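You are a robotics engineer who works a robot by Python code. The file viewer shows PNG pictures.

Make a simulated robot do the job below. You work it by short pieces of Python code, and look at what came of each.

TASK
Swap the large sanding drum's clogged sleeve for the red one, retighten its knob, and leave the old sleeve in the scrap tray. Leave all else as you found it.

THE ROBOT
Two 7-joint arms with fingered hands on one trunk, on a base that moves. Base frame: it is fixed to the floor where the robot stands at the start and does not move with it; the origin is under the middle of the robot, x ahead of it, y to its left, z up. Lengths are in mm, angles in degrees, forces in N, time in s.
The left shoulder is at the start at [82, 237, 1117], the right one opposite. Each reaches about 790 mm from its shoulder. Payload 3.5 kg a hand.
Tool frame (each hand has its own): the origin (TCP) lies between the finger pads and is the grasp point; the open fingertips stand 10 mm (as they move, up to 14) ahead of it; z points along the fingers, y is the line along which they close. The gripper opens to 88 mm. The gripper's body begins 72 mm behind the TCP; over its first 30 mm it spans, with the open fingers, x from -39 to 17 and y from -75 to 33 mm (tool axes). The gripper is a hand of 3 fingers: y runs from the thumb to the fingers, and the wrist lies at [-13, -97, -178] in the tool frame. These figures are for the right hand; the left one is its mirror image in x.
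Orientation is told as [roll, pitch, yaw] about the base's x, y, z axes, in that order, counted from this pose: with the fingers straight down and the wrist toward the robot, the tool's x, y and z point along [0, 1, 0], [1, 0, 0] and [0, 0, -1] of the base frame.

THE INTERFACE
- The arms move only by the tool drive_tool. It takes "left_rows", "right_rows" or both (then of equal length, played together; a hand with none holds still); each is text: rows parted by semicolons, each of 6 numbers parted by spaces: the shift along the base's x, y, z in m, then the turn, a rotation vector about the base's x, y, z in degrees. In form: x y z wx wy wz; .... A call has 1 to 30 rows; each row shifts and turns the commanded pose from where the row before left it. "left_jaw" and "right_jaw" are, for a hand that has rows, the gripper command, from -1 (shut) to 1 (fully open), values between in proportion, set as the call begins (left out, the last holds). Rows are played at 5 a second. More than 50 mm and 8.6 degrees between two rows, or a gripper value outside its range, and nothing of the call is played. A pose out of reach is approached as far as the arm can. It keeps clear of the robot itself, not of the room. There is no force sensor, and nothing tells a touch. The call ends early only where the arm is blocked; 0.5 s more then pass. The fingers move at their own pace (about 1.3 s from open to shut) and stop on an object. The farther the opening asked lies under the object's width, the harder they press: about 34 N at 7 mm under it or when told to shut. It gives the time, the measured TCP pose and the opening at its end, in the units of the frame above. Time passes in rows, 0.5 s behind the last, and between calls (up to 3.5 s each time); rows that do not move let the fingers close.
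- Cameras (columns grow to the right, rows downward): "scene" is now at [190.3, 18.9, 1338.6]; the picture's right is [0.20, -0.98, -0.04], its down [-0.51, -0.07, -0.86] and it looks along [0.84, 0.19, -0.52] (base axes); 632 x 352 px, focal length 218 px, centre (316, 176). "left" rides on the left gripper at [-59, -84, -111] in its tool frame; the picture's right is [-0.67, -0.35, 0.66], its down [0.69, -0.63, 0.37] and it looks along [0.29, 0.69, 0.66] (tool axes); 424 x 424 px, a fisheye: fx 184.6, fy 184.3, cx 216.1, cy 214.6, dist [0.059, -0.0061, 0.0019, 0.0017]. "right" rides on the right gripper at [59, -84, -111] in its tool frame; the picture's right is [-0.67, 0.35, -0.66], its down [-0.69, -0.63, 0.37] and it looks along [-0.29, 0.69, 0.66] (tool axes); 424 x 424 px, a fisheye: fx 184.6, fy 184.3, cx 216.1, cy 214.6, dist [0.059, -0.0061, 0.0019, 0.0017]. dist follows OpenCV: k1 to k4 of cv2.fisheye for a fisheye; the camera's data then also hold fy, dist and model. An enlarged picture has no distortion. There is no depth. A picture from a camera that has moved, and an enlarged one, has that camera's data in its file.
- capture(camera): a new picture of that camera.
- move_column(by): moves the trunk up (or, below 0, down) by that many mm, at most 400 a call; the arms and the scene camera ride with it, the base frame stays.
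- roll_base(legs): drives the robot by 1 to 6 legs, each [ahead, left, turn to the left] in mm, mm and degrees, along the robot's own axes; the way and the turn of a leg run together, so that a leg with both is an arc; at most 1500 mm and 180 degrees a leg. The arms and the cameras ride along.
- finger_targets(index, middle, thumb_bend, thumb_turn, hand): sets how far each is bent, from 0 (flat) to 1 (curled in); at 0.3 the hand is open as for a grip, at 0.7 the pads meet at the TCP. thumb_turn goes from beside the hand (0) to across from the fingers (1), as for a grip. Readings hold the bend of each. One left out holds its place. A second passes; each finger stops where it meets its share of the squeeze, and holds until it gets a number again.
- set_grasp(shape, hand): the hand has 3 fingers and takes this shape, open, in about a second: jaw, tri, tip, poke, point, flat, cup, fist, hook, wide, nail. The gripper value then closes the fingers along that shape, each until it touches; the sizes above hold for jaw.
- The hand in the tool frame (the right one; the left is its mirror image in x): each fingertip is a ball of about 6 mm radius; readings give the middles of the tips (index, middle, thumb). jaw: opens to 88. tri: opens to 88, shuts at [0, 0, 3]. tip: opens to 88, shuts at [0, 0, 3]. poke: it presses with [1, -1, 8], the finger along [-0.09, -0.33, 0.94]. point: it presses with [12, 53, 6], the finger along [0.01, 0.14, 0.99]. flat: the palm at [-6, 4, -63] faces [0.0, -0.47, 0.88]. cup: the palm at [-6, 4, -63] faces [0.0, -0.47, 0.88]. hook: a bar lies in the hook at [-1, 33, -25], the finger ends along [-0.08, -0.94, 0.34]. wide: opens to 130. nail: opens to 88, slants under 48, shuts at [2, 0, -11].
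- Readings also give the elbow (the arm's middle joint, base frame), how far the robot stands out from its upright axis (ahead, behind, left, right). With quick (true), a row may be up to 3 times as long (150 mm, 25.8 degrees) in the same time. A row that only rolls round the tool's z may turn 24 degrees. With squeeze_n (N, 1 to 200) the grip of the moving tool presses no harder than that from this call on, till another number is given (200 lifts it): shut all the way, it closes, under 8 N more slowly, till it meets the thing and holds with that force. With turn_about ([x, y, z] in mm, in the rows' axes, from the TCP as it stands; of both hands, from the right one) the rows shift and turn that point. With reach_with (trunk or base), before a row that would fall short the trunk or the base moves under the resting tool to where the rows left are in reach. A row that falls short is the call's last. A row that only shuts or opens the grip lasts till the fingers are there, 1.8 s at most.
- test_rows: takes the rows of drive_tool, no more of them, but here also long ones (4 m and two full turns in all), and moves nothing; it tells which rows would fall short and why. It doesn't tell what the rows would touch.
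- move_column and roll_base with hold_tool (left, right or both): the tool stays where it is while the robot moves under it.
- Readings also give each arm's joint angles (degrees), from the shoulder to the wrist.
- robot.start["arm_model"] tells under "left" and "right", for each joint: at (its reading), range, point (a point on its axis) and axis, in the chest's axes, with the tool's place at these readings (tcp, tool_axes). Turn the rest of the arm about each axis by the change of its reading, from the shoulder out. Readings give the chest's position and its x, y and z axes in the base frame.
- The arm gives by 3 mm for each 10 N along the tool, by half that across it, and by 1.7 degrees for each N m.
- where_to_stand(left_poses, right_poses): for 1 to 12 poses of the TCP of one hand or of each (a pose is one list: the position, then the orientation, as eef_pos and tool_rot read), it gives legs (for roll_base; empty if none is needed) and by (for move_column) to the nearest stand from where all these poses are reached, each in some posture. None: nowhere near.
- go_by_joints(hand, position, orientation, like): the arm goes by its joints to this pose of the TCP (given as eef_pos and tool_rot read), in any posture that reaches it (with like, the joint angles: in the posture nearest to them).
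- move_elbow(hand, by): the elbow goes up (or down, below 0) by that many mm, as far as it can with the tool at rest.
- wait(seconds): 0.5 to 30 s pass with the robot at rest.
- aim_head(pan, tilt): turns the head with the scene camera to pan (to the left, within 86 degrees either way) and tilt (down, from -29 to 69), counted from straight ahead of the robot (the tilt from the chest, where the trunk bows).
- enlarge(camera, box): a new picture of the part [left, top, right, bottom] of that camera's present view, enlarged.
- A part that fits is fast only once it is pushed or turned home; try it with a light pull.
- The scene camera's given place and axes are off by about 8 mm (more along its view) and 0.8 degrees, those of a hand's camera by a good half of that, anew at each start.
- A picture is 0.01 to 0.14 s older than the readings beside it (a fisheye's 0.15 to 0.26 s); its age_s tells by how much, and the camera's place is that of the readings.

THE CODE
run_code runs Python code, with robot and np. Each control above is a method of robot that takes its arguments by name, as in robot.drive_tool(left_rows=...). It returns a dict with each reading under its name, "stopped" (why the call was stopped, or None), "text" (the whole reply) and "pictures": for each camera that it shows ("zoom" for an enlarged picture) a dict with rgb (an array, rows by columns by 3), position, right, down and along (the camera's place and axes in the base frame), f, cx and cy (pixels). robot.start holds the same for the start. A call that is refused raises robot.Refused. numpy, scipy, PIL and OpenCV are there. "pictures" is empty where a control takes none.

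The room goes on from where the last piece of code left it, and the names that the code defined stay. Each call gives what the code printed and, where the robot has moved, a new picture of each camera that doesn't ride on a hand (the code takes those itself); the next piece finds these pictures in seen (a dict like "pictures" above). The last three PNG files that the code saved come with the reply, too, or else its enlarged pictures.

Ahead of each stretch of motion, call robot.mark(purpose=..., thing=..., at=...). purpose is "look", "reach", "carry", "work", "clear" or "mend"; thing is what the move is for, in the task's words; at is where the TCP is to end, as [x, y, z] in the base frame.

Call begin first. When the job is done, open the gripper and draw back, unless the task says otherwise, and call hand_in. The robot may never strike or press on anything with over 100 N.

Request:
begin()

```text
The code runs in /workdir/runs/start0.
time: 0.0
left_eef_pos: [530.6, 178.0, 995.1]
left_tool_rot: [0.2, 0.1, 0.0]
left_width: 87.6
left_shape: jaw
left_bend: [0.3, 0.3, 0.3, 0.97]
left_fingertips: [[-5.0, 49.3, 2.6], [8.5, 50.3, 2.8], [0.4, -49.6, 0.9]]
left_joint angles: [61.1, -15.5, 23.3, 116.9, 45.4, -162.1, 54.2]
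left_elbow: [295.8, 120.2, 935.1]
right_eef_pos: [464.5, -301.3, 1125.4]
right_tool_rot: [-0.1, 0.2, 0.0]
right_width: 87.7
right_shape: jaw
right_bend: [0.3, 0.3, 0.3, 0.97]
right_fingertips: [[5.4, 49.3, 2.0], [-8.8, 49.4, 3.5], [0.2, -50.5, 1.3]]
right_joint angles: [81.7, 95.5, -37.8, 120.4, -122.9, 101.8, -162.0]
right_elbow: [182.4, -510.6, 1202.4]
trunk travel left (down, up): [-195.0, 259.0]
robot x, y, heading: [-5.7, 0.8, 0.2]
stands out: [595.0, 230.0, 317.0, 579.0]
chest position: [27.1, -2.2, 1117.2]
chest axes: [[0.9836, 0.0002, -0.1802], [0.0, 1.0, 0.0013], [0.1802, -0.0013, 0.9836]]
head pan, tilt: [11.6, 20.9]
at 0 s; pictures: scene
```

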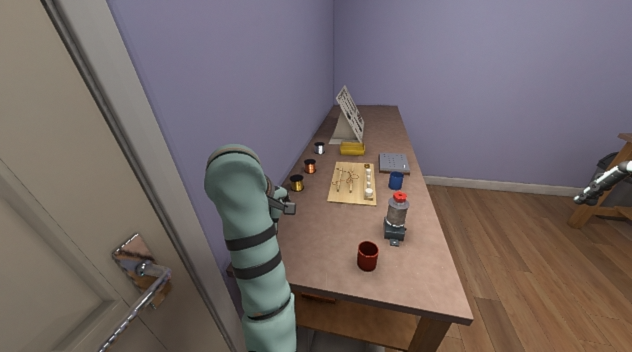

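```python
print(robot.start.keys())
print(robot.start['arm_model'])
from PIL import Image
import cv2
def save(p,name):
    Image.fromarray(p['rgb']).save(name)
r=robot.enlarge(camera='scene',box=[280,80,460,290])
save(r['pictures']['zoom'],'a.png')
print({k:v for k,v in r['pictures']['zoom'].items() if k!='rgb'})
r=robot.capture(camera='left');save(r['pictures']['left'],'b.png')
r=robot.capture(camera='right');save(r['pictures']['right'],'c.png')
```

```text
dict_keys(['stopped', 'text', 'time', 'left_eef_pos', 'left_tool_rot', 'left_width', 'left_shape', 'left_bend', 'left_fingertips', 'left_joint angles', 'left_elbow', 'right_eef_pos', 'right_tool_rot', 'right_width', 'right_shape', 'right_bend', 'right_fingertips', 'right_joint angles', 'right_elbow', 'trunk travel left (down, up)', 'robot x, y, heading', 'stands out', 'chest position', 'chest axes', 'head pan, tilt', 'pictures', 'arm_model'])
{'left': {'at': [61.08, -15.52, 23.33, 116.87, 45.37, -162.08, 54.2], 'range': [[-66.0, 170.0], [-23.0, 147.0], [-147.0, 147.0], [2.0, 144.0], [-164.0, 164.0], [-164.0, 164.0], [-172.0, 172.0]], 'point': [[36.3, 174.4, 0.5], [53.7, 238.8, 10.3], [120.4, 202.9, -39.0], [294.1, 122.5, -131.8], [342.2, 139.3, -50.4], [386.3, 193.7, 130.9], [426.9, 193.6, 93.7]], 'axis': [[0.0007, -0.9557, -0.2943], [0.4809, -0.2577, 0.8381], [-0.7381, 0.3968, 0.5456], [-0.2441, -0.911, 0.3324], [-0.2273, -0.2795, -0.9329], [-0.8432, -0.5071, -0.1788], [-0.7369, 0.0005, 0.676]], 'slides': [False, False, False, False, False, False, False], 'tcp': [513.9, 180.8, -26.4], 'tool_axes': [[-0.0003, 1.0, -0.0012], [0.9834, 0.0005, 0.1816], [0.1816, -0.0011, -0.9834]]}, 'right': {'at': [81.7, 95.47, -37.82, 120.45, -122.9, 101.78, -162.0], 'range': [[-66.0, 170.0], [-23.0, 147.0], [-147.0, 147.0], [2.0, 144.0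], [-164.0, 164.0], [-164.0, 164.0], [-172.0, 172.0]], 'point': [[36.2, -171.6, 0.9], [55.8, -233.9, 17.4], [73.9, -319.2, 41.1], [136.4, -508.8, 114.8], [198.2, -458.1, 167.9], [296.8, -310.7, 247.4], [337.4, -310.7, 210.2]], 'axis': [[-0.0012, -0.955, 0.2967], [-0.1414, -0.2936, -0.9454], [0.1999, -0.9438, 0.2632], [-0.6791, 0.0601, 0.7315], [0.5075, 0.7584, 0.4089], [0.1878, 0.8229, -0.5363], [0.737, -0.0008, -0.6759]], 'slides': [False, False, False, False, False, False, False], 'tcp': [424.4, -298.2, 90.2], 'tool_axes': [[0.0, 1.0, -0.0012], [0.9833, 0.0003, 0.1819], [0.1819, -0.0012, -0.9833]]}}
{'position': array([ 190.3,   18.9, 1338.6]), 'right': array([ 0.1976, -0.9796, -0.0374]), 'down': array([-0.5124, -0.0706, -0.8558]), 'along': array([ 0.8357,  0.1883, -0.5159]), 'f': 364.7, 'cx': 225.5, 'cy': 160.9, 'age_s': 0.044}
at 0 s; pictures: a.png, b.png, c.png
```

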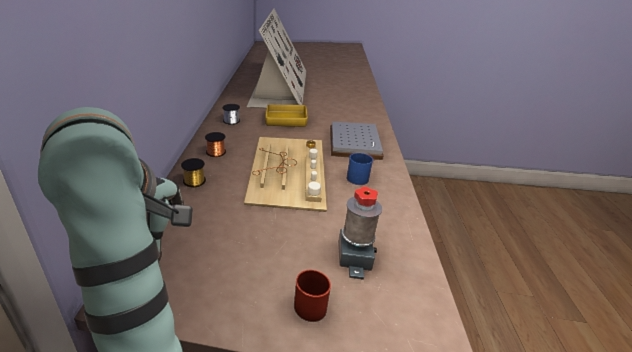

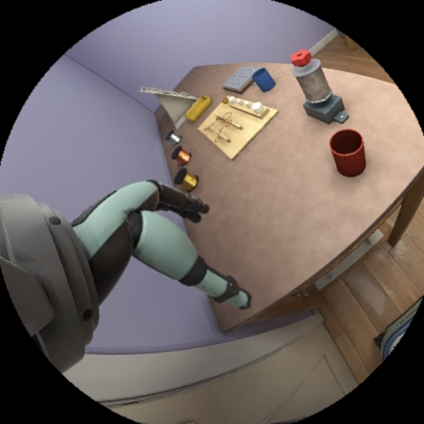

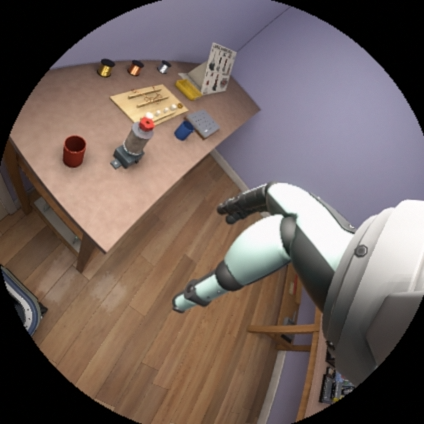

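```python
r=robot.enlarge(camera='scene',box=[345,185,450,275]);save(r['pictures']['zoom'],'a.png');z1=r['pictures']['zoom']
r=robot.enlarge(camera='scene',box=[320,130,425,210]);save(r['pictures']['zoom'],'b.png');z2=r['pictures']['zoom']
r=robot.enlarge(camera='left',box=[270,40,390,180]);save(r['pictures']['zoom'],'c.png');z3=r['pictures']['zoom']
def info(p): print({k:v for k,v in p.items() if k!='rgb'},p['rgb'].shape)
info(z1);info(z2);info(z3)
```

```text
{'position': array([ 190.3,   18.9, 1338.6]), 'right': array([ 0.1976, -0.9796, -0.0374]), 'down': array([-0.5124, -0.0706, -0.8558]), 'along': array([ 0.8357,  0.1883, -0.5159]), 'f': 850.9, 'cx': -2.8, 'cy': -35.2, 'age_s': 0.044} (352, 632, 3)
{'position': array([ 190.3,   18.9, 1338.6]), 'right': array([ 0.1976, -0.9796, -0.0374]), 'down': array([-0.5124, -0.0706, -0.8558]), 'along': array([ 0.8357,  0.1883, -0.5159]), 'f': 957.2, 'cx': 67.4, 'cy': 202.4, 'age_s': 0.044} (352, 632, 3)
{'position': array([ 446.4,  119.2, 1106.6]), 'right': array([-0.3501, -0.6686, -0.6561]), 'down': array([-0.6298,  0.6865, -0.3635]), 'along': array([ 0.6934,  0.2859, -0.6614]), 'f': 217.4, 'cx': -42.3, 'cy': 466.0, 'age_s': 0.226} (424, 424, 3)
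at 0 s; pictures: a.png, b.png, c.png
```

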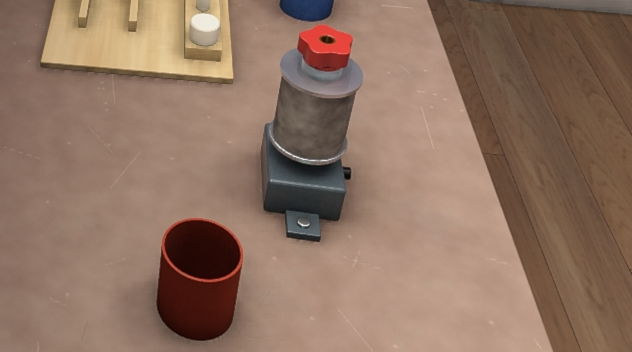

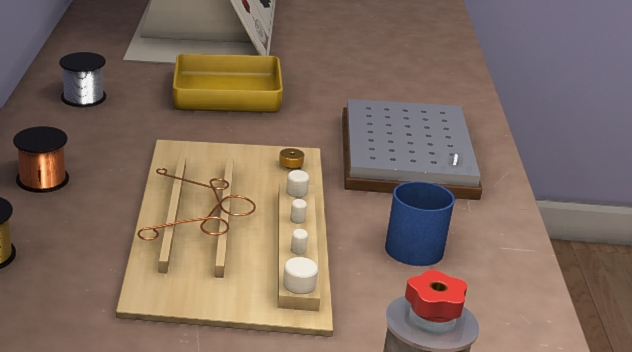

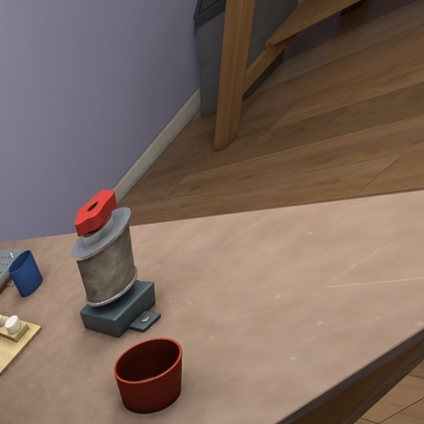

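```python
def ray(p,u,v):
    if p.get('model') is not None and 'dist' in p:
        K=np.array([[p['f'],0,p['cx']],[0,p.get('fy',p['f']),p['cy']],[0,0,1.]])
        x=(u-p['cx'])/p['f'];y=(v-p['cy'])/p.get('fy',p['f'])
        td=np.hypot(x,y);k=p['dist'];t=td
        for _ in range(20):
            f=t*(1+k[0]*t**2+k[1]*t**4+k[2]*t**6+k[3]*t**8)-td
            df=1+3*k[0]*t**2+5*k[1]*t**4+7*k[2]*t**6+9*k[3]*t**8
            t-=f/df
        s=np.sin(t)/max(td,1e-9)
        d=x*s*p['right']+y*s*p['down']+np.cos(t)*p['along']
    else:
        d=(u-p['cx'])/p['f']*p['right']+(v-p['cy'])/p['f']*p['down']+p['along']
    return np.array(p['position'],float),d/np.linalg.norm(d)
def proj(p,X):
    d=np.array(X,float)-p['position'];x,y,z=d@p['right'],d@p['down'],d@p['along']
    if p.get('model') is not None and 'dist' in p:
        r=np.hypot(x,y);t=np.arctan2(r,z);k=p['dist']
        td=t*(1+k[0]*t**2+k[1]*t**4+k[2]*t**6+k[3]*t**8)
        return np.array([p['cx']+p['f']*td*x/r,p['cy']+p.get('fy',p['f'])*td*y/r])
    return np.array([p['cx']+p['f']*x/z,p['cy']+p['f']*y/z])
def tri(*obs):
    A=np.zeros((3,3));b=np.zeros(3);R=[]
    for p,u,v in obs:
        o,d=ray(p,u,v);M=np.eye(3)-np.outer(d,d);A+=M;b+=M@o;R.append((o,d))
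    X=np.linalg.solve(A,b)
    return X.round(1),[round(float(np.linalg.norm(np.cross(X-o,d))),1) for o,d in R]
def onz(p,u,v,z):
    o,d=ray(p,u,v);return (o+d*(z-o[2])/d[2]).round(1)
L0=robot.capture(camera='left')['pictures']['left'];R0=robot.capture(camera='right')['pictures']['right'];S0=robot.capture(camera='scene')['pictures']['scene']
info(L0);info(R0)
z4=robot.enlarge(camera='right',box=[50,100,170,190])['pictures']['zoom'];save(z4,'a.png');info(z4)
z5=robot.enlarge(camera='right',box=[150,35,250,145])['pictures']['zoom'];save(z5,'b.png');info(z5)
z6=robot.enlarge(camera='left',box=[285,45,365,135])['pictures']['zoom'];save(z6,'c.png');info(z6)
```

```text
{'position': array([ 446.4,  119.2, 1106.6]), 'right': array([-0.3501, -0.6686, -0.6561]), 'down': array([-0.6298,  0.6865, -0.3635]), 'along': array([ 0.6934,  0.2859, -0.6614]), 'f': 184.6, 'cx': 216.1, 'cy': 214.6, 'fy': 184.3, 'dist': array([ 0.059 , -0.0061,  0.0019,  0.0017]), 'model': 'fisheye', 'age_s': 0.226} (424, 424, 3)
{'position': array([ 377.9, -242.6, 1235.9]), 'right': array([ 0.3489, -0.6711,  0.6541]), 'down': array([-0.6312, -0.6842, -0.3652]), 'along': array([ 0.6926, -0.2856, -0.6623]), 'f': 184.6, 'cx': 216.1, 'cy': 214.6, 'fy': 184.3, 'dist': array([ 0.059 , -0.0061,  0.0019,  0.0017]), 'model': 'fisheye', 'age_s': 0.222} (424, 424, 3)
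{'position': array([ 377.9, -242.6, 1235.9]), 'right': array([ 0.3489, -0.6711,  0.6541]), 'down': array([-0.6312, -0.6842, -0.3652]), 'along': array([ 0.6926, -0.2856, -0.6623]), 'f': 378.9, 'cx': 520.6, 'cy': 417.5, 'age_s': 0.222} (424, 424, 3)
{'position': array([ 377.9, -242.6, 1235.9]), 'right': array([ 0.3489, -0.6711,  0.6541]), 'down': array([-0.6312, -0.6842, -0.3652]), 'along': array([ 0.6926, -0.2856, -0.6623]), 'f': 416.0, 'cx': 266.5, 'cy': 587.7, 'age_s': 0.222} (424, 424, 3)
{'position': array([ 446.4,  119.2, 1106.6]), 'right': array([-0.3501, -0.6686, -0.6561]), 'down': array([-0.6298,  0.6865, -0.3635]), 'along': array([ 0.6934,  0.2859, -0.6614]), 'f': 244.5, 'cx': -100.5, 'cy': 524.1, 'age_s': 0.226} (424, 424, 3)
at 0 s; pictures: a.png, b.png, c.png
```

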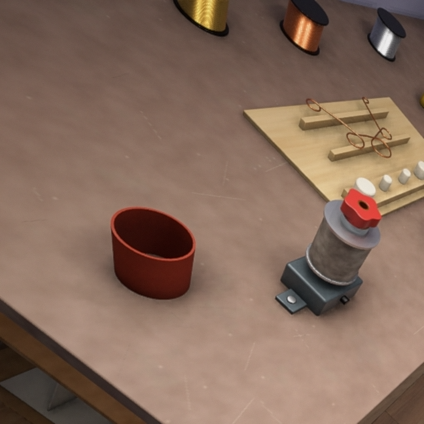

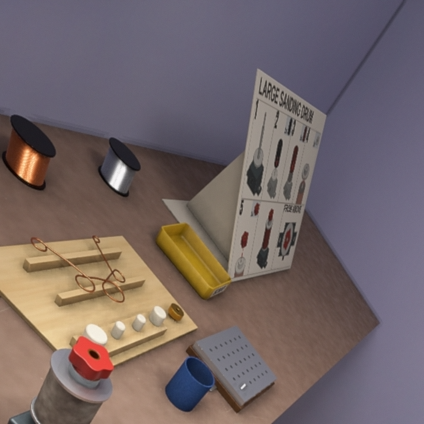

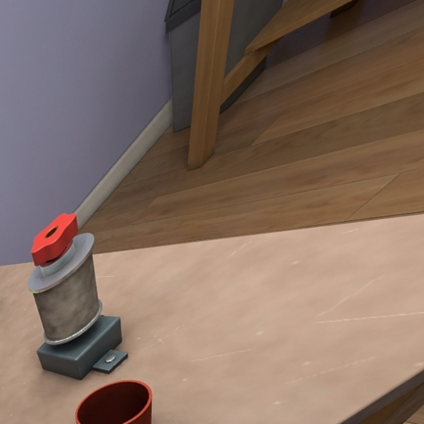

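```python
z7=robot.enlarge(camera='right',box=[195,38,255,100])['pictures']['zoom'];save(z7,'a.png');info(z7)
print('knob top',tri((z1,327,40),(z4,364,206),(z6,51,233)))
print('bolt',tri((z1,303,222),(z4,291,299),(z6,110,360)))
print('red top',tri((z1,202,249),(z4,153,234),(z3,148,360)))
print('button',tri((z1,349,173),(z4,346,300)))
print('blue top',tri((z2,423,196),(z5,197,372)))
print('tray',tri((z2,228,72),(z5,194,252)))
```

```text
{'position': array([ 377.9, -242.6, 1235.9]), 'right': array([ 0.3489, -0.6711,  0.6541]), 'down': array([-0.6312, -0.6842, -0.3652]), 'along': array([ 0.6926, -0.2856, -0.6623]), 'f': 677.2, 'cx': 166.1, 'cy': 896.2, 'age_s': 0.222} (424, 424, 3)
knob top (array([ 726.4, -100.4,  960. ]), [4.5, 4.9, 2.9])
bolt (array([677.1, -97.7, 825.6]), [4.0, 3.8, 3.2])
red top (array([593.5, -19.2, 877.6]), [2.6, 3.9, 3.2])
button (array([ 709.2, -135.2,  851.1]), [1.7, 1.7])
blue top (array([ 968.4, -131.4,  885.1]), [5.8, 5.8])
tray (array([1275.1,   57.9,  863.6]), [5.8, 5.8])
at 0 s; pictures: a.png
```

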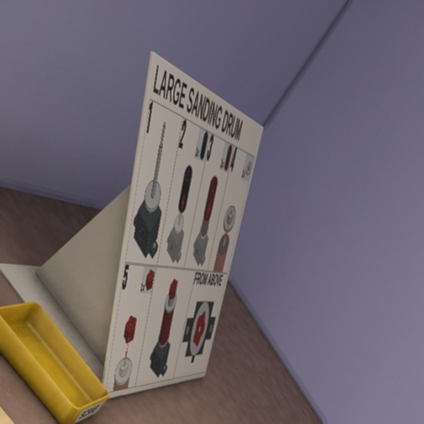

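```python
for uv in [(472,321),(398,106),(295,286),(430,185)]:
    print(uv,onz(S0,*uv,818))
robot.mark(purpose='look',thing='floor along the bench',at=[464.5,-301.3,1125.4])
r=robot.aim_head(pan=-55,tilt=35)
print(r['text'])
```

```text
(472, 321) [ 487.8 -243.5  818. ]
(398, 106) [2387.6 -304.3  818. ]
(295, 286) [497.5 155.1 818. ]
(430, 185) [1027.5 -280.1  818. ]
time: 1.8
left_eef_pos: [530.4, 178.0, 995.1]
left_tool_rot: [0.2, 0.2, 0.0]
left_width: 87.6
left_shape: jaw
left_bend: [0.3, 0.3, 0.3, 0.97]
left_fingertips: [[-5.0, 49.3, 2.6], [8.5, 50.3, 2.8], [0.4, -49.6, 0.9]]
left_joint angles: [61.1, -15.6, 23.4, 116.9, 45.3, -162.2, 54.2]
left_elbow: [295.8, 120.2, 935.1]
right_eef_pos: [464.6, -301.5, 1125.7]
right_tool_rot: [-0.1, 0.2, 0.0]
right_width: 87.7
right_shape: jaw
right_bend: [0.3, 0.3, 0.3, 0.97]
right_fingertips: [[5.4, 49.3, 2.0], [-8.8, 49.4, 3.5], [0.2, -50.5, 1.3]]
right_joint angles: [81.7, 95.5, -37.8, 120.3, -122.8, 101.8, -162.1]
right_elbow: [182.4, -510.6, 1202.4]
trunk travel left (down, up): [-195.0, 259.0]
robot x, y, heading: [-5.7, 0.8, 0.2]
stands out: [595.0, 230.0, 317.0, 579.0]
chest position: [27.1, -2.3, 1117.2]
chest axes: [[0.9836, 0.0002, -0.1802], [0.0, 1.0, 0.0013], [0.1802, -0.0013, 0.9836]]
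head pan, tilt: [-54.9, 35.0]
at 2 s; pictures: scene
```

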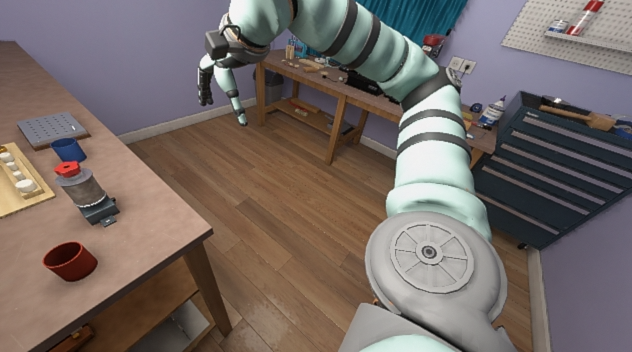

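```python
S1=seen['scene'];info(S1)
for n,uv in dict(legA=(329,165),legB=(261,126),cab=(522,248),cab2=(478,218),wall=(545,350),wall2=(535,255),benchleg=(226,335),base1=(125,143),base2=(215,116)).items():
    print(n,onz(S1,*uv,0))
print('corner',tri((S0,472,321),(S1,213,230)))
print(onz(S1,213,230,818),onz(S1,15,42,818),onz(S1,120,140,818))
zz=robot.enlarge(camera='scene',box=[20,130,180,290])['pictures']['zoom'];save(zz,'a.png');info(zz)
```

```text
{'position': array([ 141.5,  -80.8, 1322.4]), 'right': array([-0.8048, -0.5752,  0.1466]), 'down': array([-0.4721,  0.4705, -0.7455]), 'along': array([ 0.3598, -0.6692, -0.6501]), 'f': 217.6, 'cx': 316.0, 'cy': 176.0, 'age_s': 0.022} (352, 632, 3)
legA [  876.6 -1674.2     0. ]
legB [ 1863.4 -1700.8     0. ]
cab [ -832.5 -1926.7     0. ]
cab2 [ -496.6 -2024.5     0. ]
wall [ -905.7 -1168.7     0. ]
wall2 [ -921.6 -1923.2     0. ]
benchleg [ 507.7 -173.     0. ]
base1 [2401.7 -548.9    0. ]
base2 [ 2369.3 -1453.2     0. ]
corner (array([ 471.1, -229. ,  845.7]), [0.8, 0.8])
[ 489.3 -237.   818. ] [2400.6 -289.9  818. ] [1031.8 -256.1  818. ]
{'position': array([ 141.5,  -80.8, 1322.4]), 'right': array([-0.8048, -0.5752,  0.1466]), 'down': array([-0.4721,  0.4705, -0.7455]), 'along': array([ 0.3598, -0.6692, -0.6501]), 'f': 478.6, 'cx': 695.2, 'cy': 101.2, 'age_s': 0.022} (352, 632, 3)
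at 2 s; pictures: a.png
```

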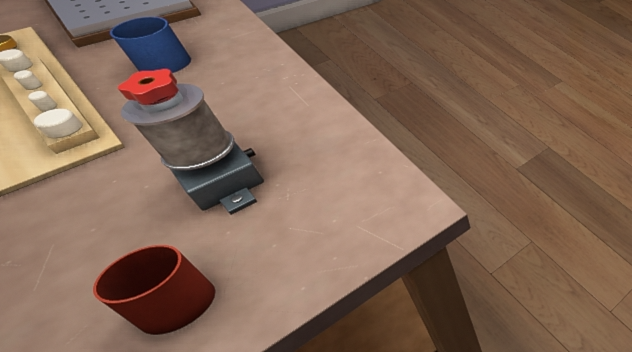

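```python
zz=robot.enlarge(camera='right',box=[0,240,100,360])['pictures']['zoom'];save(zz,'a.png');info(zz)
zl=robot.enlarge(camera='left',box=[340,280,424,380])['pictures']['zoom'];save(zl,'b.png');info(zl)
for z in (0,100,200,300):
    print(z,onz(R0,46,308,z),onz(R0,30,283,z),onz(R0,5,268,z),onz(R0,33,335,z),onz(L0,378,345,z),onz(L0,412,298,z))
r=robot.where_to_stand(right_poses=[[724,-100,955,0,0,90],[724,-100,955,0,0,150],[724,-100,955,0,0,30],[1275,58,930,0,0,60]],left_poses=[[593,-19,870,0,0,90],[724,-100,900,0,0,60]])
print(r['text'])
r=robot.where_to_stand(right_poses=[[724,-100,955,0,0,90],[724,-100,955,0,0,150],[724,-100,955,0,0,30]],left_poses=[[593,-19,870,0,0,90],[724,-100,900,0,0,60]])
print(r['text'])
```

```text
{'position': array([ 378.1, -243. , 1236.3]), 'right': array([ 0.3496, -0.6717,  0.6531]), 'down': array([-0.6316, -0.6839, -0.3652]), 'along': array([ 0.692 , -0.2849, -0.6634]), 'f': 213.2, 'cx': 457.1, 'cy': -33.5, 'age_s': 0.234} (424, 424, 3)
{'position': array([ 446.3,  119.1, 1106.6]), 'right': array([-0.3507, -0.6679, -0.6564]), 'down': array([-0.6302,  0.6869, -0.3622]), 'along': array([ 0.6927,  0.2866, -0.6618]), 'f': 246.5, 'cx': -104.7, 'cy': -104.7, 'age_s': 0.204} (424, 424, 3)
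0 [ 208.9 -165.8    0. ] [254.  -10.7   0. ] [210.9 152.1   0. ] [  40.4 -194.3    0. ] [168.7 190.2   0. ] [245.2 -75.7   0. ]
100 [ 222.6 -172.   100. ] [264.1 -29.4 100. ] [224.4 120.2 100. ] [  67.7 -198.2  100. ] [193.8 183.8 100. ] [263.4 -58.1 100. ]
200 [ 236.3 -178.2  200. ] [274.1 -48.2 200. ] [237.9  88.2 200. ] [  95.  -202.2  200. ] [218.9 177.3 200. ] [281.5 -40.5 200. ]
300 [ 249.9 -184.4  300. ] [284.1 -67.  300. ] [251.4  56.3 300. ] [ 122.3 -206.1  300. ] [244.  170.9 300. ] [299.7 -22.9 300. ]
legs: [[750.0, -525.0, 0.0], [0.0, 0.0, 90.0]]
by: -100.0
legs: [[225.0, -75.0, 0.0]]
by: -100.0
at 2 s; pictures: scene, a.png, b.png
```

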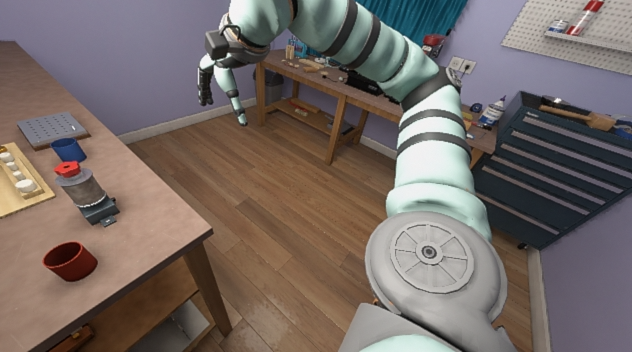

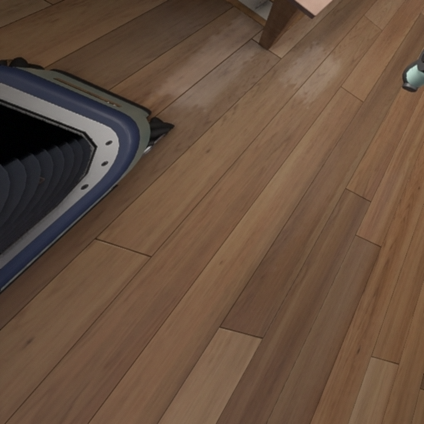

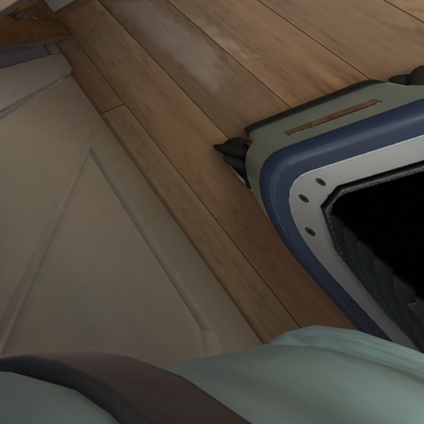

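```python
from scipy.spatial.transform import Rotation as Rot
from scipy.optimize import least_squares
AM=robot.start['arm_model']
R_0=np.array([[0,1,0],[1,0,0],[0,0,-1.]]).T
def rpy2R(rpy): return Rot.from_euler('xyz',rpy,degrees=True).as_matrix()@R_0
def R2rpy(R): return Rot.from_matrix(R@R_0.T).as_euler('xyz',degrees=True)
def rodr(a,t):
    K=np.array([[0,-a[2],a[1]],[a[2],0,-a[0]],[-a[1],a[0],0]]);return np.eye(3)+np.sin(t)*K+(1-np.cos(t))*K@K
MD={}
for h in AM:
    m=AM[h];ax=np.array(m['axis']);ax/=np.linalg.norm(ax,axis=1)[:,None]
    MD[h]=dict(at=np.array(m['at']),rng=np.array(m['range']),pt=np.array(m['point']),ax=ax,tcp=np.array(m['tcp']),R=Rot.from_matrix(np.array(m['tool_axes']).T).as_matrix())
def fk(h,q,chest):
    m=MD[h];R=chest[1].copy();t=chest[0].copy();P=[];A=[]
    for i in range(7):
        P.append(R@m['pt'][i]+t);A.append(R@m['ax'][i])
        Ri=rodr(m['ax'][i],np.radians(q[i]-m['at'][i]));t=t+R@(m['pt'][i]-Ri@m['pt'][i]);R=R@Ri
    return R@m['tcp']+t,R@m['R'],np.array(P),np.array(A)
def chest_of(r): return (np.array(r['chest position'],float),Rot.from_matrix(np.array(r['chest axes']).T).as_matrix())
def ik(h,p,Rt,q0,chest,it=60,mg=3):
    m=MD[h];q=np.array(q0,float);lo=m['rng'][:,0]+mg;hi=m['rng'][:,1]-mg;q=np.clip(q,lo,hi)
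    for k in range(it):
        x,R,P,A=fk(h,q,chest)
        e=np.r_[(p-x)/300,Rot.from_matrix(Rt@R.T).as_rotvec()]
        if np.linalg.norm(e)<2e-3: return q,True
        J=np.r_[np.cross(A,x-P).T/300,A.T];w=np.ones(7)
        for _ in range(3):
            Jw=J*w;dq=Jw.T@np.linalg.solve(Jw@Jw.T+1e-3*np.eye(6),e)
            bad=((q<=lo+1e-6)&(dq<0))|((q>=hi-1e-6)&(dq>0))
            if not bad.any():break
            w[bad]=0
        n=np.abs(dq).max()
        if n>.3:dq*=.3/n
        q=np.clip(q+np.degrees(dq),lo,hi)
    return q,False
C0=chest_of(robot.start)
for h in MD:
    x,R,P,A=fk(h,MD[h]['at'],C0);print(h,x,R2rpy(R));print(P.round(0))
def rows_str(rows): return '; '.join(' '.join(f'{v:.5f}' for v in r) for r in rows)
# what the robot itself says: yaw range over the knob for some body-relative places
p0=np.array([464.6,-301.5,1125.7])
for tgt in ([480,0,955],[480,-120,955],[400,-100,955]):
  for sgn in (1,-1):
    d=(np.array(tgt)-p0)/1000
    rows=[[*d,0,0,0]]+[[0,0,0,0,0,15*sgn]]*14
    print(tgt,sgn,robot.test_rows(right_rows=rows_str(rows))['text'])
```

```text
left [527.83292831 178.74547142 998.86116076] [ 0.01111047 -0.08098543  0.02783647]
[[  63.  172. 1111.]
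 [  82.  237. 1118.]
 [ 139.  201. 1057.]
 [ 293.  121.  935.]
 [ 355.  137. 1006.]
 [ 431.  191. 1177.]
 [ 464.  191. 1133.]]
right [ 460.80107671 -300.42389416 1129.05432476] [ 0.00670093 -0.09891926  0.01364307]
[[  63. -174. 1111.]
 [  85. -236. 1124.]
 [ 107. -321. 1144.]
 [ 182. -511. 1205.]
 [ 252. -460. 1246.]
 [ 364. -313. 1307.]
 [ 397. -313. 1263.]]
[480, 0, 955] 1 right hand would fall short: row 6, 7, 8, 9, 10, 11, 12, 13, 14, 15 (row 6: joint 7 at its end (1 is at the shoulder); short by 0.0 mm and 10.0 degrees; another posture of the arm reaches the last pose; with reach_with the robot looks for a place from which the rows are in reach)
right fingertips at the last pose, as now bent (base frame): [[439.0, -27.0, 954.0], [431.0, -16.0, 953.0], [522.0, 27.0, 956.0]]
[480, 0, 955] -1 right hand would fall short: row 5, 6, 7, 8, 9, 10, 11, 12, 13, 14, 15 (row 5: the arm would meet the other arm; short by 0.0 mm and 10.0 degrees; another posture of the arm reaches the last pose; with reach_with the robot looks for a place from which the rows are in reach)
right fingertips at the last pose, as now bent (base frame): [[434.0, 22.0, 954.0], [440.0, 34.0, 953.0], [522.0, -23.0, 956.0]]
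[480, -120, 955] 1 right hand would fall short: row 5, 6, 7, 8, 9, 10, 11, 12, 13, 14, 15 (row 5: joint 7 at its end (1 is at the shoulder); short by 0.0 mm and 6.0 degrees; another posture of the arm reaches the last pose; with reach_with the robot looks for a place from which the rows are in reach)
right fingertips at the last pose, as now bent (base frame): [[439.0, -147.0, 954.0], [431.0, -136.0, 953.0], [522.0, -93.0, 956.0]]
[480, -120, 955] -1 every row is in reach
right fingertips at the last pose, as now bent (base frame): [[434.0, -98.0, 954.0], [440.0, -86.0, 953.0], [522.0, -143.0, 956.0]]
[400, -100, 955] 1 right hand would fall short: row 6, 7, 8, 9, 10, 11, 12, 13, 14, 15 (row 6: joint 7 at its end (1 is at the shoulder); short by 0.0 mm and 8.0 degrees; another posture of the arm reaches the last pose; with reach_with the robot looks for a place from which the rows are in reach)
right fingertips at the last pose, as now bent (base frame): [[359.0, -127.0, 954.0], [351.0, -116.0, 953.0], [442.0, -73.0, 956.0]]
[400, -100, 955] -1 every row is in reach
right fingertips at the last pose, as now bent (base frame): [[354.0, -78.0, 954.0], [360.0, -66.0, 953.0], [442.0, -123.0, 956.0]]
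at 2 s; pictures: scene
```

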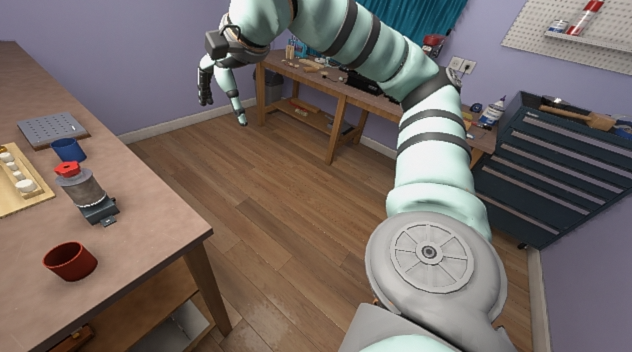

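```python
robot.mark(purpose='reach',thing='large sanding drum',at=[1035,-110,1125])
r=robot.roll_base(legs=[[0,-300,0],[360,-795,90]])
print(r['text'])
r=robot.aim_head(pan=-15,tilt=28)
print(r['text'])
```

```text
time: 8.2
left_eef_pos: [552.8, -49.5, 995.7]
left_tool_rot: [0.1, 0.1, 90.1]
left_width: 87.6
left_shape: jaw
left_bend: [0.3, 0.3, 0.3, 0.97]
left_fingertips: [[-5.0, 49.3, 2.6], [8.5, 50.3, 2.8], [0.4, -49.6, 0.9]]
left_joint angles: [61.1, -15.6, 23.4, 116.9, 45.3, -162.2, 54.1]
left_elbow: [612.4, -287.1, 935.0]
right_eef_pos: [1032.5, -115.3, 1125.8]
right_tool_rot: [0.1, 0.1, 90.1]
right_width: 87.8
right_shape: jaw
right_bend: [0.3, 0.3, 0.3, 0.97]
right_fingertips: [[5.4, 49.3, 2.0], [-8.8, 49.4, 3.5], [0.2, -50.5, 1.3]]
right_joint angles: [81.7, 95.4, -37.8, 120.5, -122.9, 101.9, -162.0]
right_elbow: [1244.3, -397.4, 1203.7]
trunk travel left (down, up): [-195.0, 259.0]
robot x, y, heading: [732.9, -579.1, 90.1]
stands out: [594.0, 251.0, 318.0, 579.0]
chest position: [733.6, -552.8, 1116.1]
chest axes: [[-0.0017, 0.9837, -0.1798], [-1.0, -0.0017, 0.0007], [0.0004, 0.1798, 0.9837]]
head pan, tilt: [-54.9, 35.0]
cut short: leg 2
time: 9.7
left_eef_pos: [554.5, -49.6, 997.0]
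left_tool_rot: [0.1, 0.2, 90.1]
left_width: 87.6
left_shape: jaw
left_bend: [0.3, 0.3, 0.3, 0.97]
left_fingertips: [[-5.0, 49.3, 2.6], [8.5, 50.3, 2.8], [0.4, -49.6, 0.9]]
left_joint angles: [61.1, -15.6, 23.4, 116.9, 45.3, -162.2, 54.2]
left_elbow: [612.4, -287.1, 935.0]
right_eef_pos: [1033.7, -114.1, 1126.2]
right_tool_rot: [0.1, 0.1, 90.1]
right_width: 87.8
right_shape: jaw
right_bend: [0.3, 0.3, 0.3, 0.97]
right_fingertips: [[5.4, 49.3, 2.0], [-8.8, 49.4, 3.5], [0.2, -50.5, 1.3]]
right_joint angles: [81.6, 95.5, -37.8, 120.4, -122.8, 101.7, -162.0]
right_elbow: [1244.3, -397.4, 1203.7]
trunk travel left (down, up): [-195.0, 259.0]
robot x, y, heading: [732.7, -579.2, 90.1]
stands out: [595.0, 250.0, 317.0, 580.0]
chest position: [734.1, -552.4, 1116.1]
chest axes: [[-0.0016, 0.9836, -0.1802], [-1.0, -0.0014, 0.0013], [0.0011, 0.1802, 0.9836]]
head pan, tilt: [-14.9, 27.9]
at 10 s; pictures: scene
```

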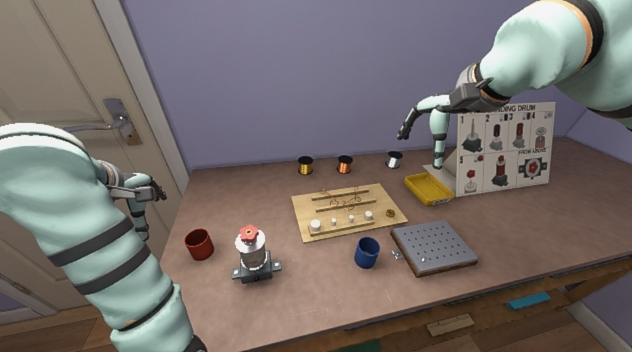

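```python
S2=seen['scene'];info(S2)
zc=robot.enlarge(camera='scene',box=[450,98,560,198])['pictures']['zoom'];save(zc,'a.png');info(zc)
zd=robot.enlarge(camera='scene',box=[205,220,305,290])['pictures']['zoom'];save(zd,'b.png');info(zd)
R1=robot.capture(camera='right')['pictures']['right'];save(R1,'c.png')
```

```text
{'position': array([ 760.3, -395.1, 1327. ]), 'right': array([ 0.9667, -0.2518,  0.0451]), 'down': array([-0.1206, -0.6042, -0.7876]), 'along': array([ 0.2255,  0.756 , -0.6145]), 'f': 217.6, 'cx': 316.0, 'cy': 176.0, 'age_s': 0.038} (352, 632, 3)
{'position': array([ 760.3, -395.1, 1327. ]), 'right': array([ 0.9667, -0.2518,  0.0451]), 'down': array([-0.1206, -0.6042, -0.7876]), 'along': array([ 0.2255,  0.756 , -0.6145]), 'f': 765.8, 'cx': -349.3, 'cy': 274.6, 'age_s': 0.038} (352, 632, 3)
{'position': array([ 760.3, -395.1, 1327. ]), 'right': array([ 0.9667, -0.2518,  0.0451]), 'down': array([-0.1206, -0.6042, -0.7876]), 'along': array([ 0.2255,  0.756 , -0.6145]), 'f': 1094.0, 'cx': 622.7, 'cy': -221.3, 'age_s': 0.038} (352, 632, 3)
at 10 s; pictures: a.png, b.png, c.png
```

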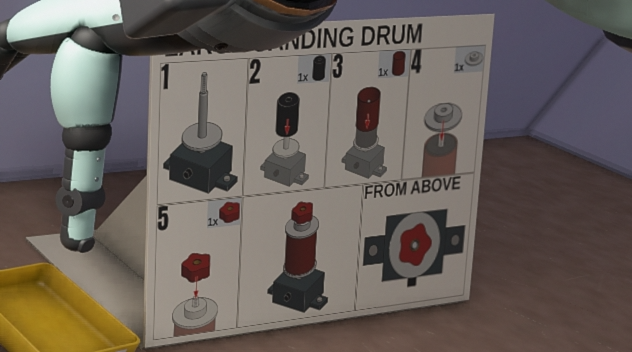

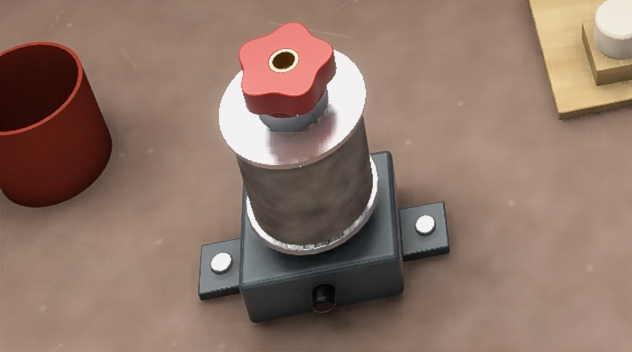

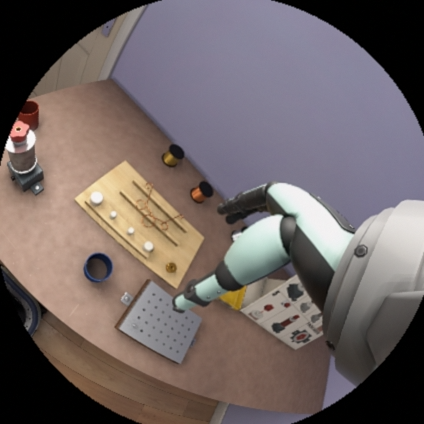

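```python
def big(p,name,s=2):
    im=Image.fromarray(p['rgb']);im.resize((im.width*s,im.height*s),Image.LANCZOS).save(name)
za=robot.enlarge(camera='scene',box=[452,108,557,158])['pictures']['zoom'];big(za,'a.png')
zb=robot.enlarge(camera='scene',box=[452,145,557,197])['pictures']['zoom'];big(zb,'b.png')
L1=robot.capture(camera='left')['pictures']['left'];big(L1,'c.png')
```

```text
at 10 s; pictures: a.png, b.png, c.png
```

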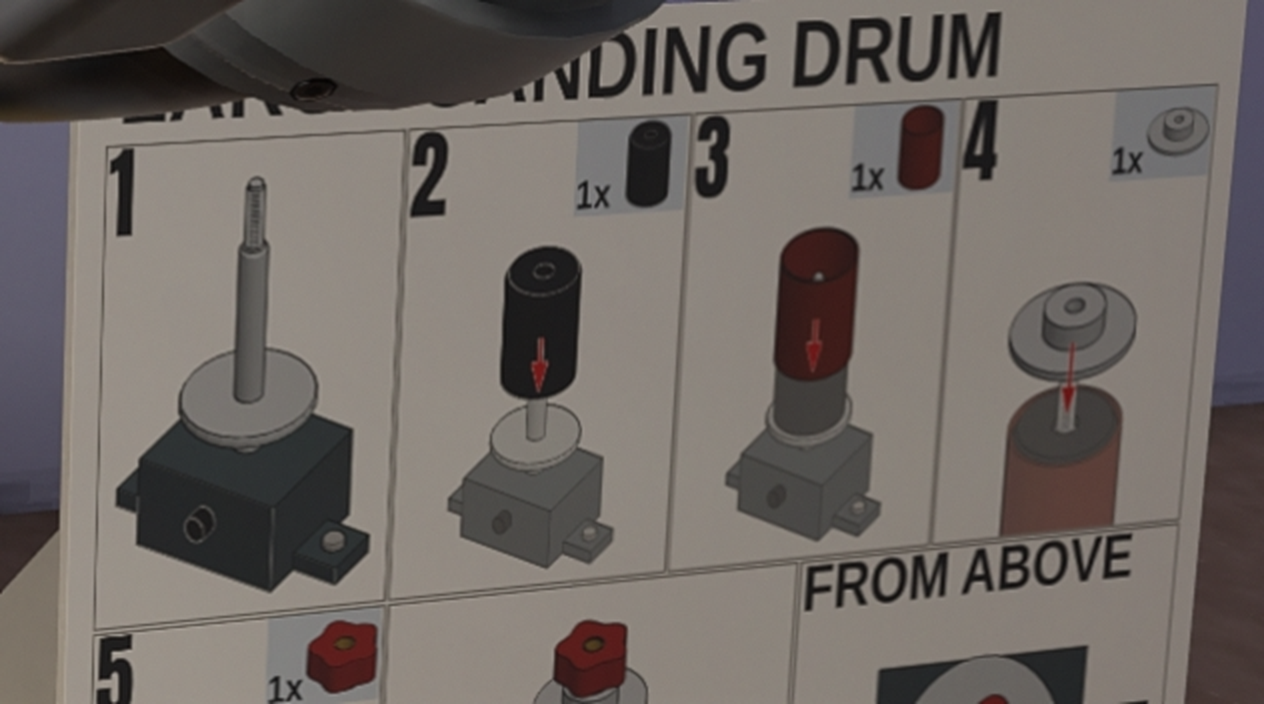

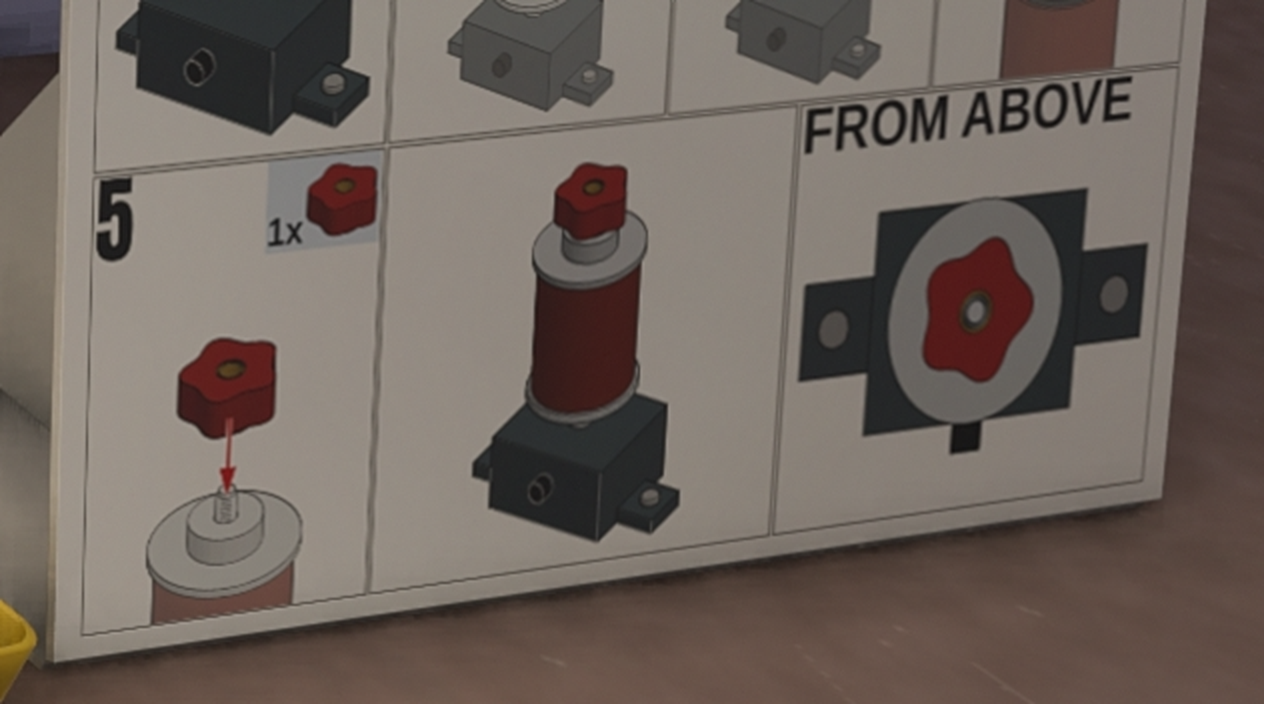

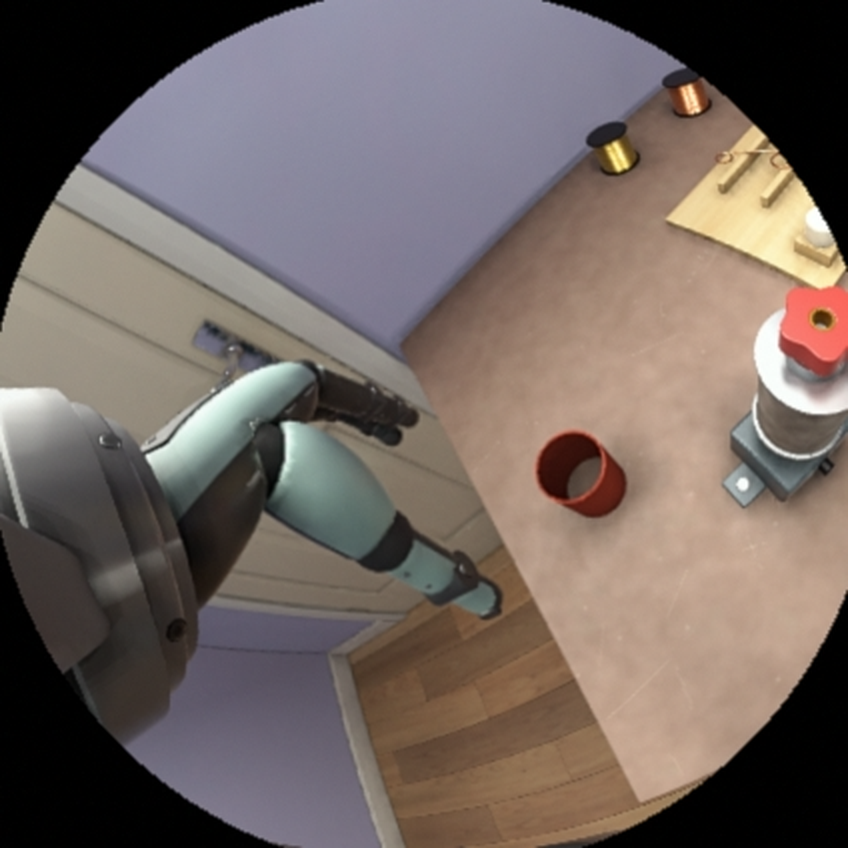

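```python
def zoom(cam,box): return robot.enlarge(camera=cam,box=[int(b) for b in box])['pictures']['zoom']
zl1=zoom('left',[355,130,424,260]);zr1=zoom('right',[0,100,70,200]);zl2=zoom('left',[255,202,325,272])
zs2=zoom('scene',[150,218,256,277])
big(zl1,'a.png');big(zr1,'b.png');big(zd,'c.png')
for z in (zl1,zr1,zl2,zs2):info(z)
```

```text
{'position': array([ 613.4, -133.2, 1107.2]), 'right': array([ 0.6692, -0.3499, -0.6556]), 'down': array([-0.6852, -0.6318, -0.3622]), 'along': array([-0.2875,  0.6917, -0.6625]), 'f': 166.6, 'cx': 66.6, 'cy': 357.1, 'age_s': 0.22} (424, 424, 3)
{'position': array([ 974.3, -199.5, 1236.4]), 'right': array([0.6709, 0.3504, 0.6535]), 'down': array([ 0.6854, -0.6295, -0.3661]), 'along': array([ 0.2832,  0.6935, -0.6624]), 'f': 207.0, 'cx': 443.8, 'cy': 443.8, 'age_s': 0.25} (424, 424, 3)
{'position': array([ 613.4, -133.2, 1107.2]), 'right': array([ 0.6692, -0.3499, -0.6556]), 'down': array([-0.6852, -0.6318, -0.3622]), 'along': array([-0.2875,  0.6917, -0.6625]), 'f': 920.4, 'cx': -196.9, 'cy': 83.0, 'age_s': 0.22} (424, 424, 3)
{'position': array([ 760.3, -395.1, 1327. ]), 'right': array([ 0.9667, -0.2518,  0.0451]), 'down': array([-0.1206, -0.6042, -0.7876]), 'along': array([ 0.2255,  0.756 , -0.6145]), 'f': 1297.1, 'cx': 989.7, 'cy': -250.3, 'age_s': 0.038} (352, 632, 3)
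at 10 s; pictures: a.png, b.png, c.png
```

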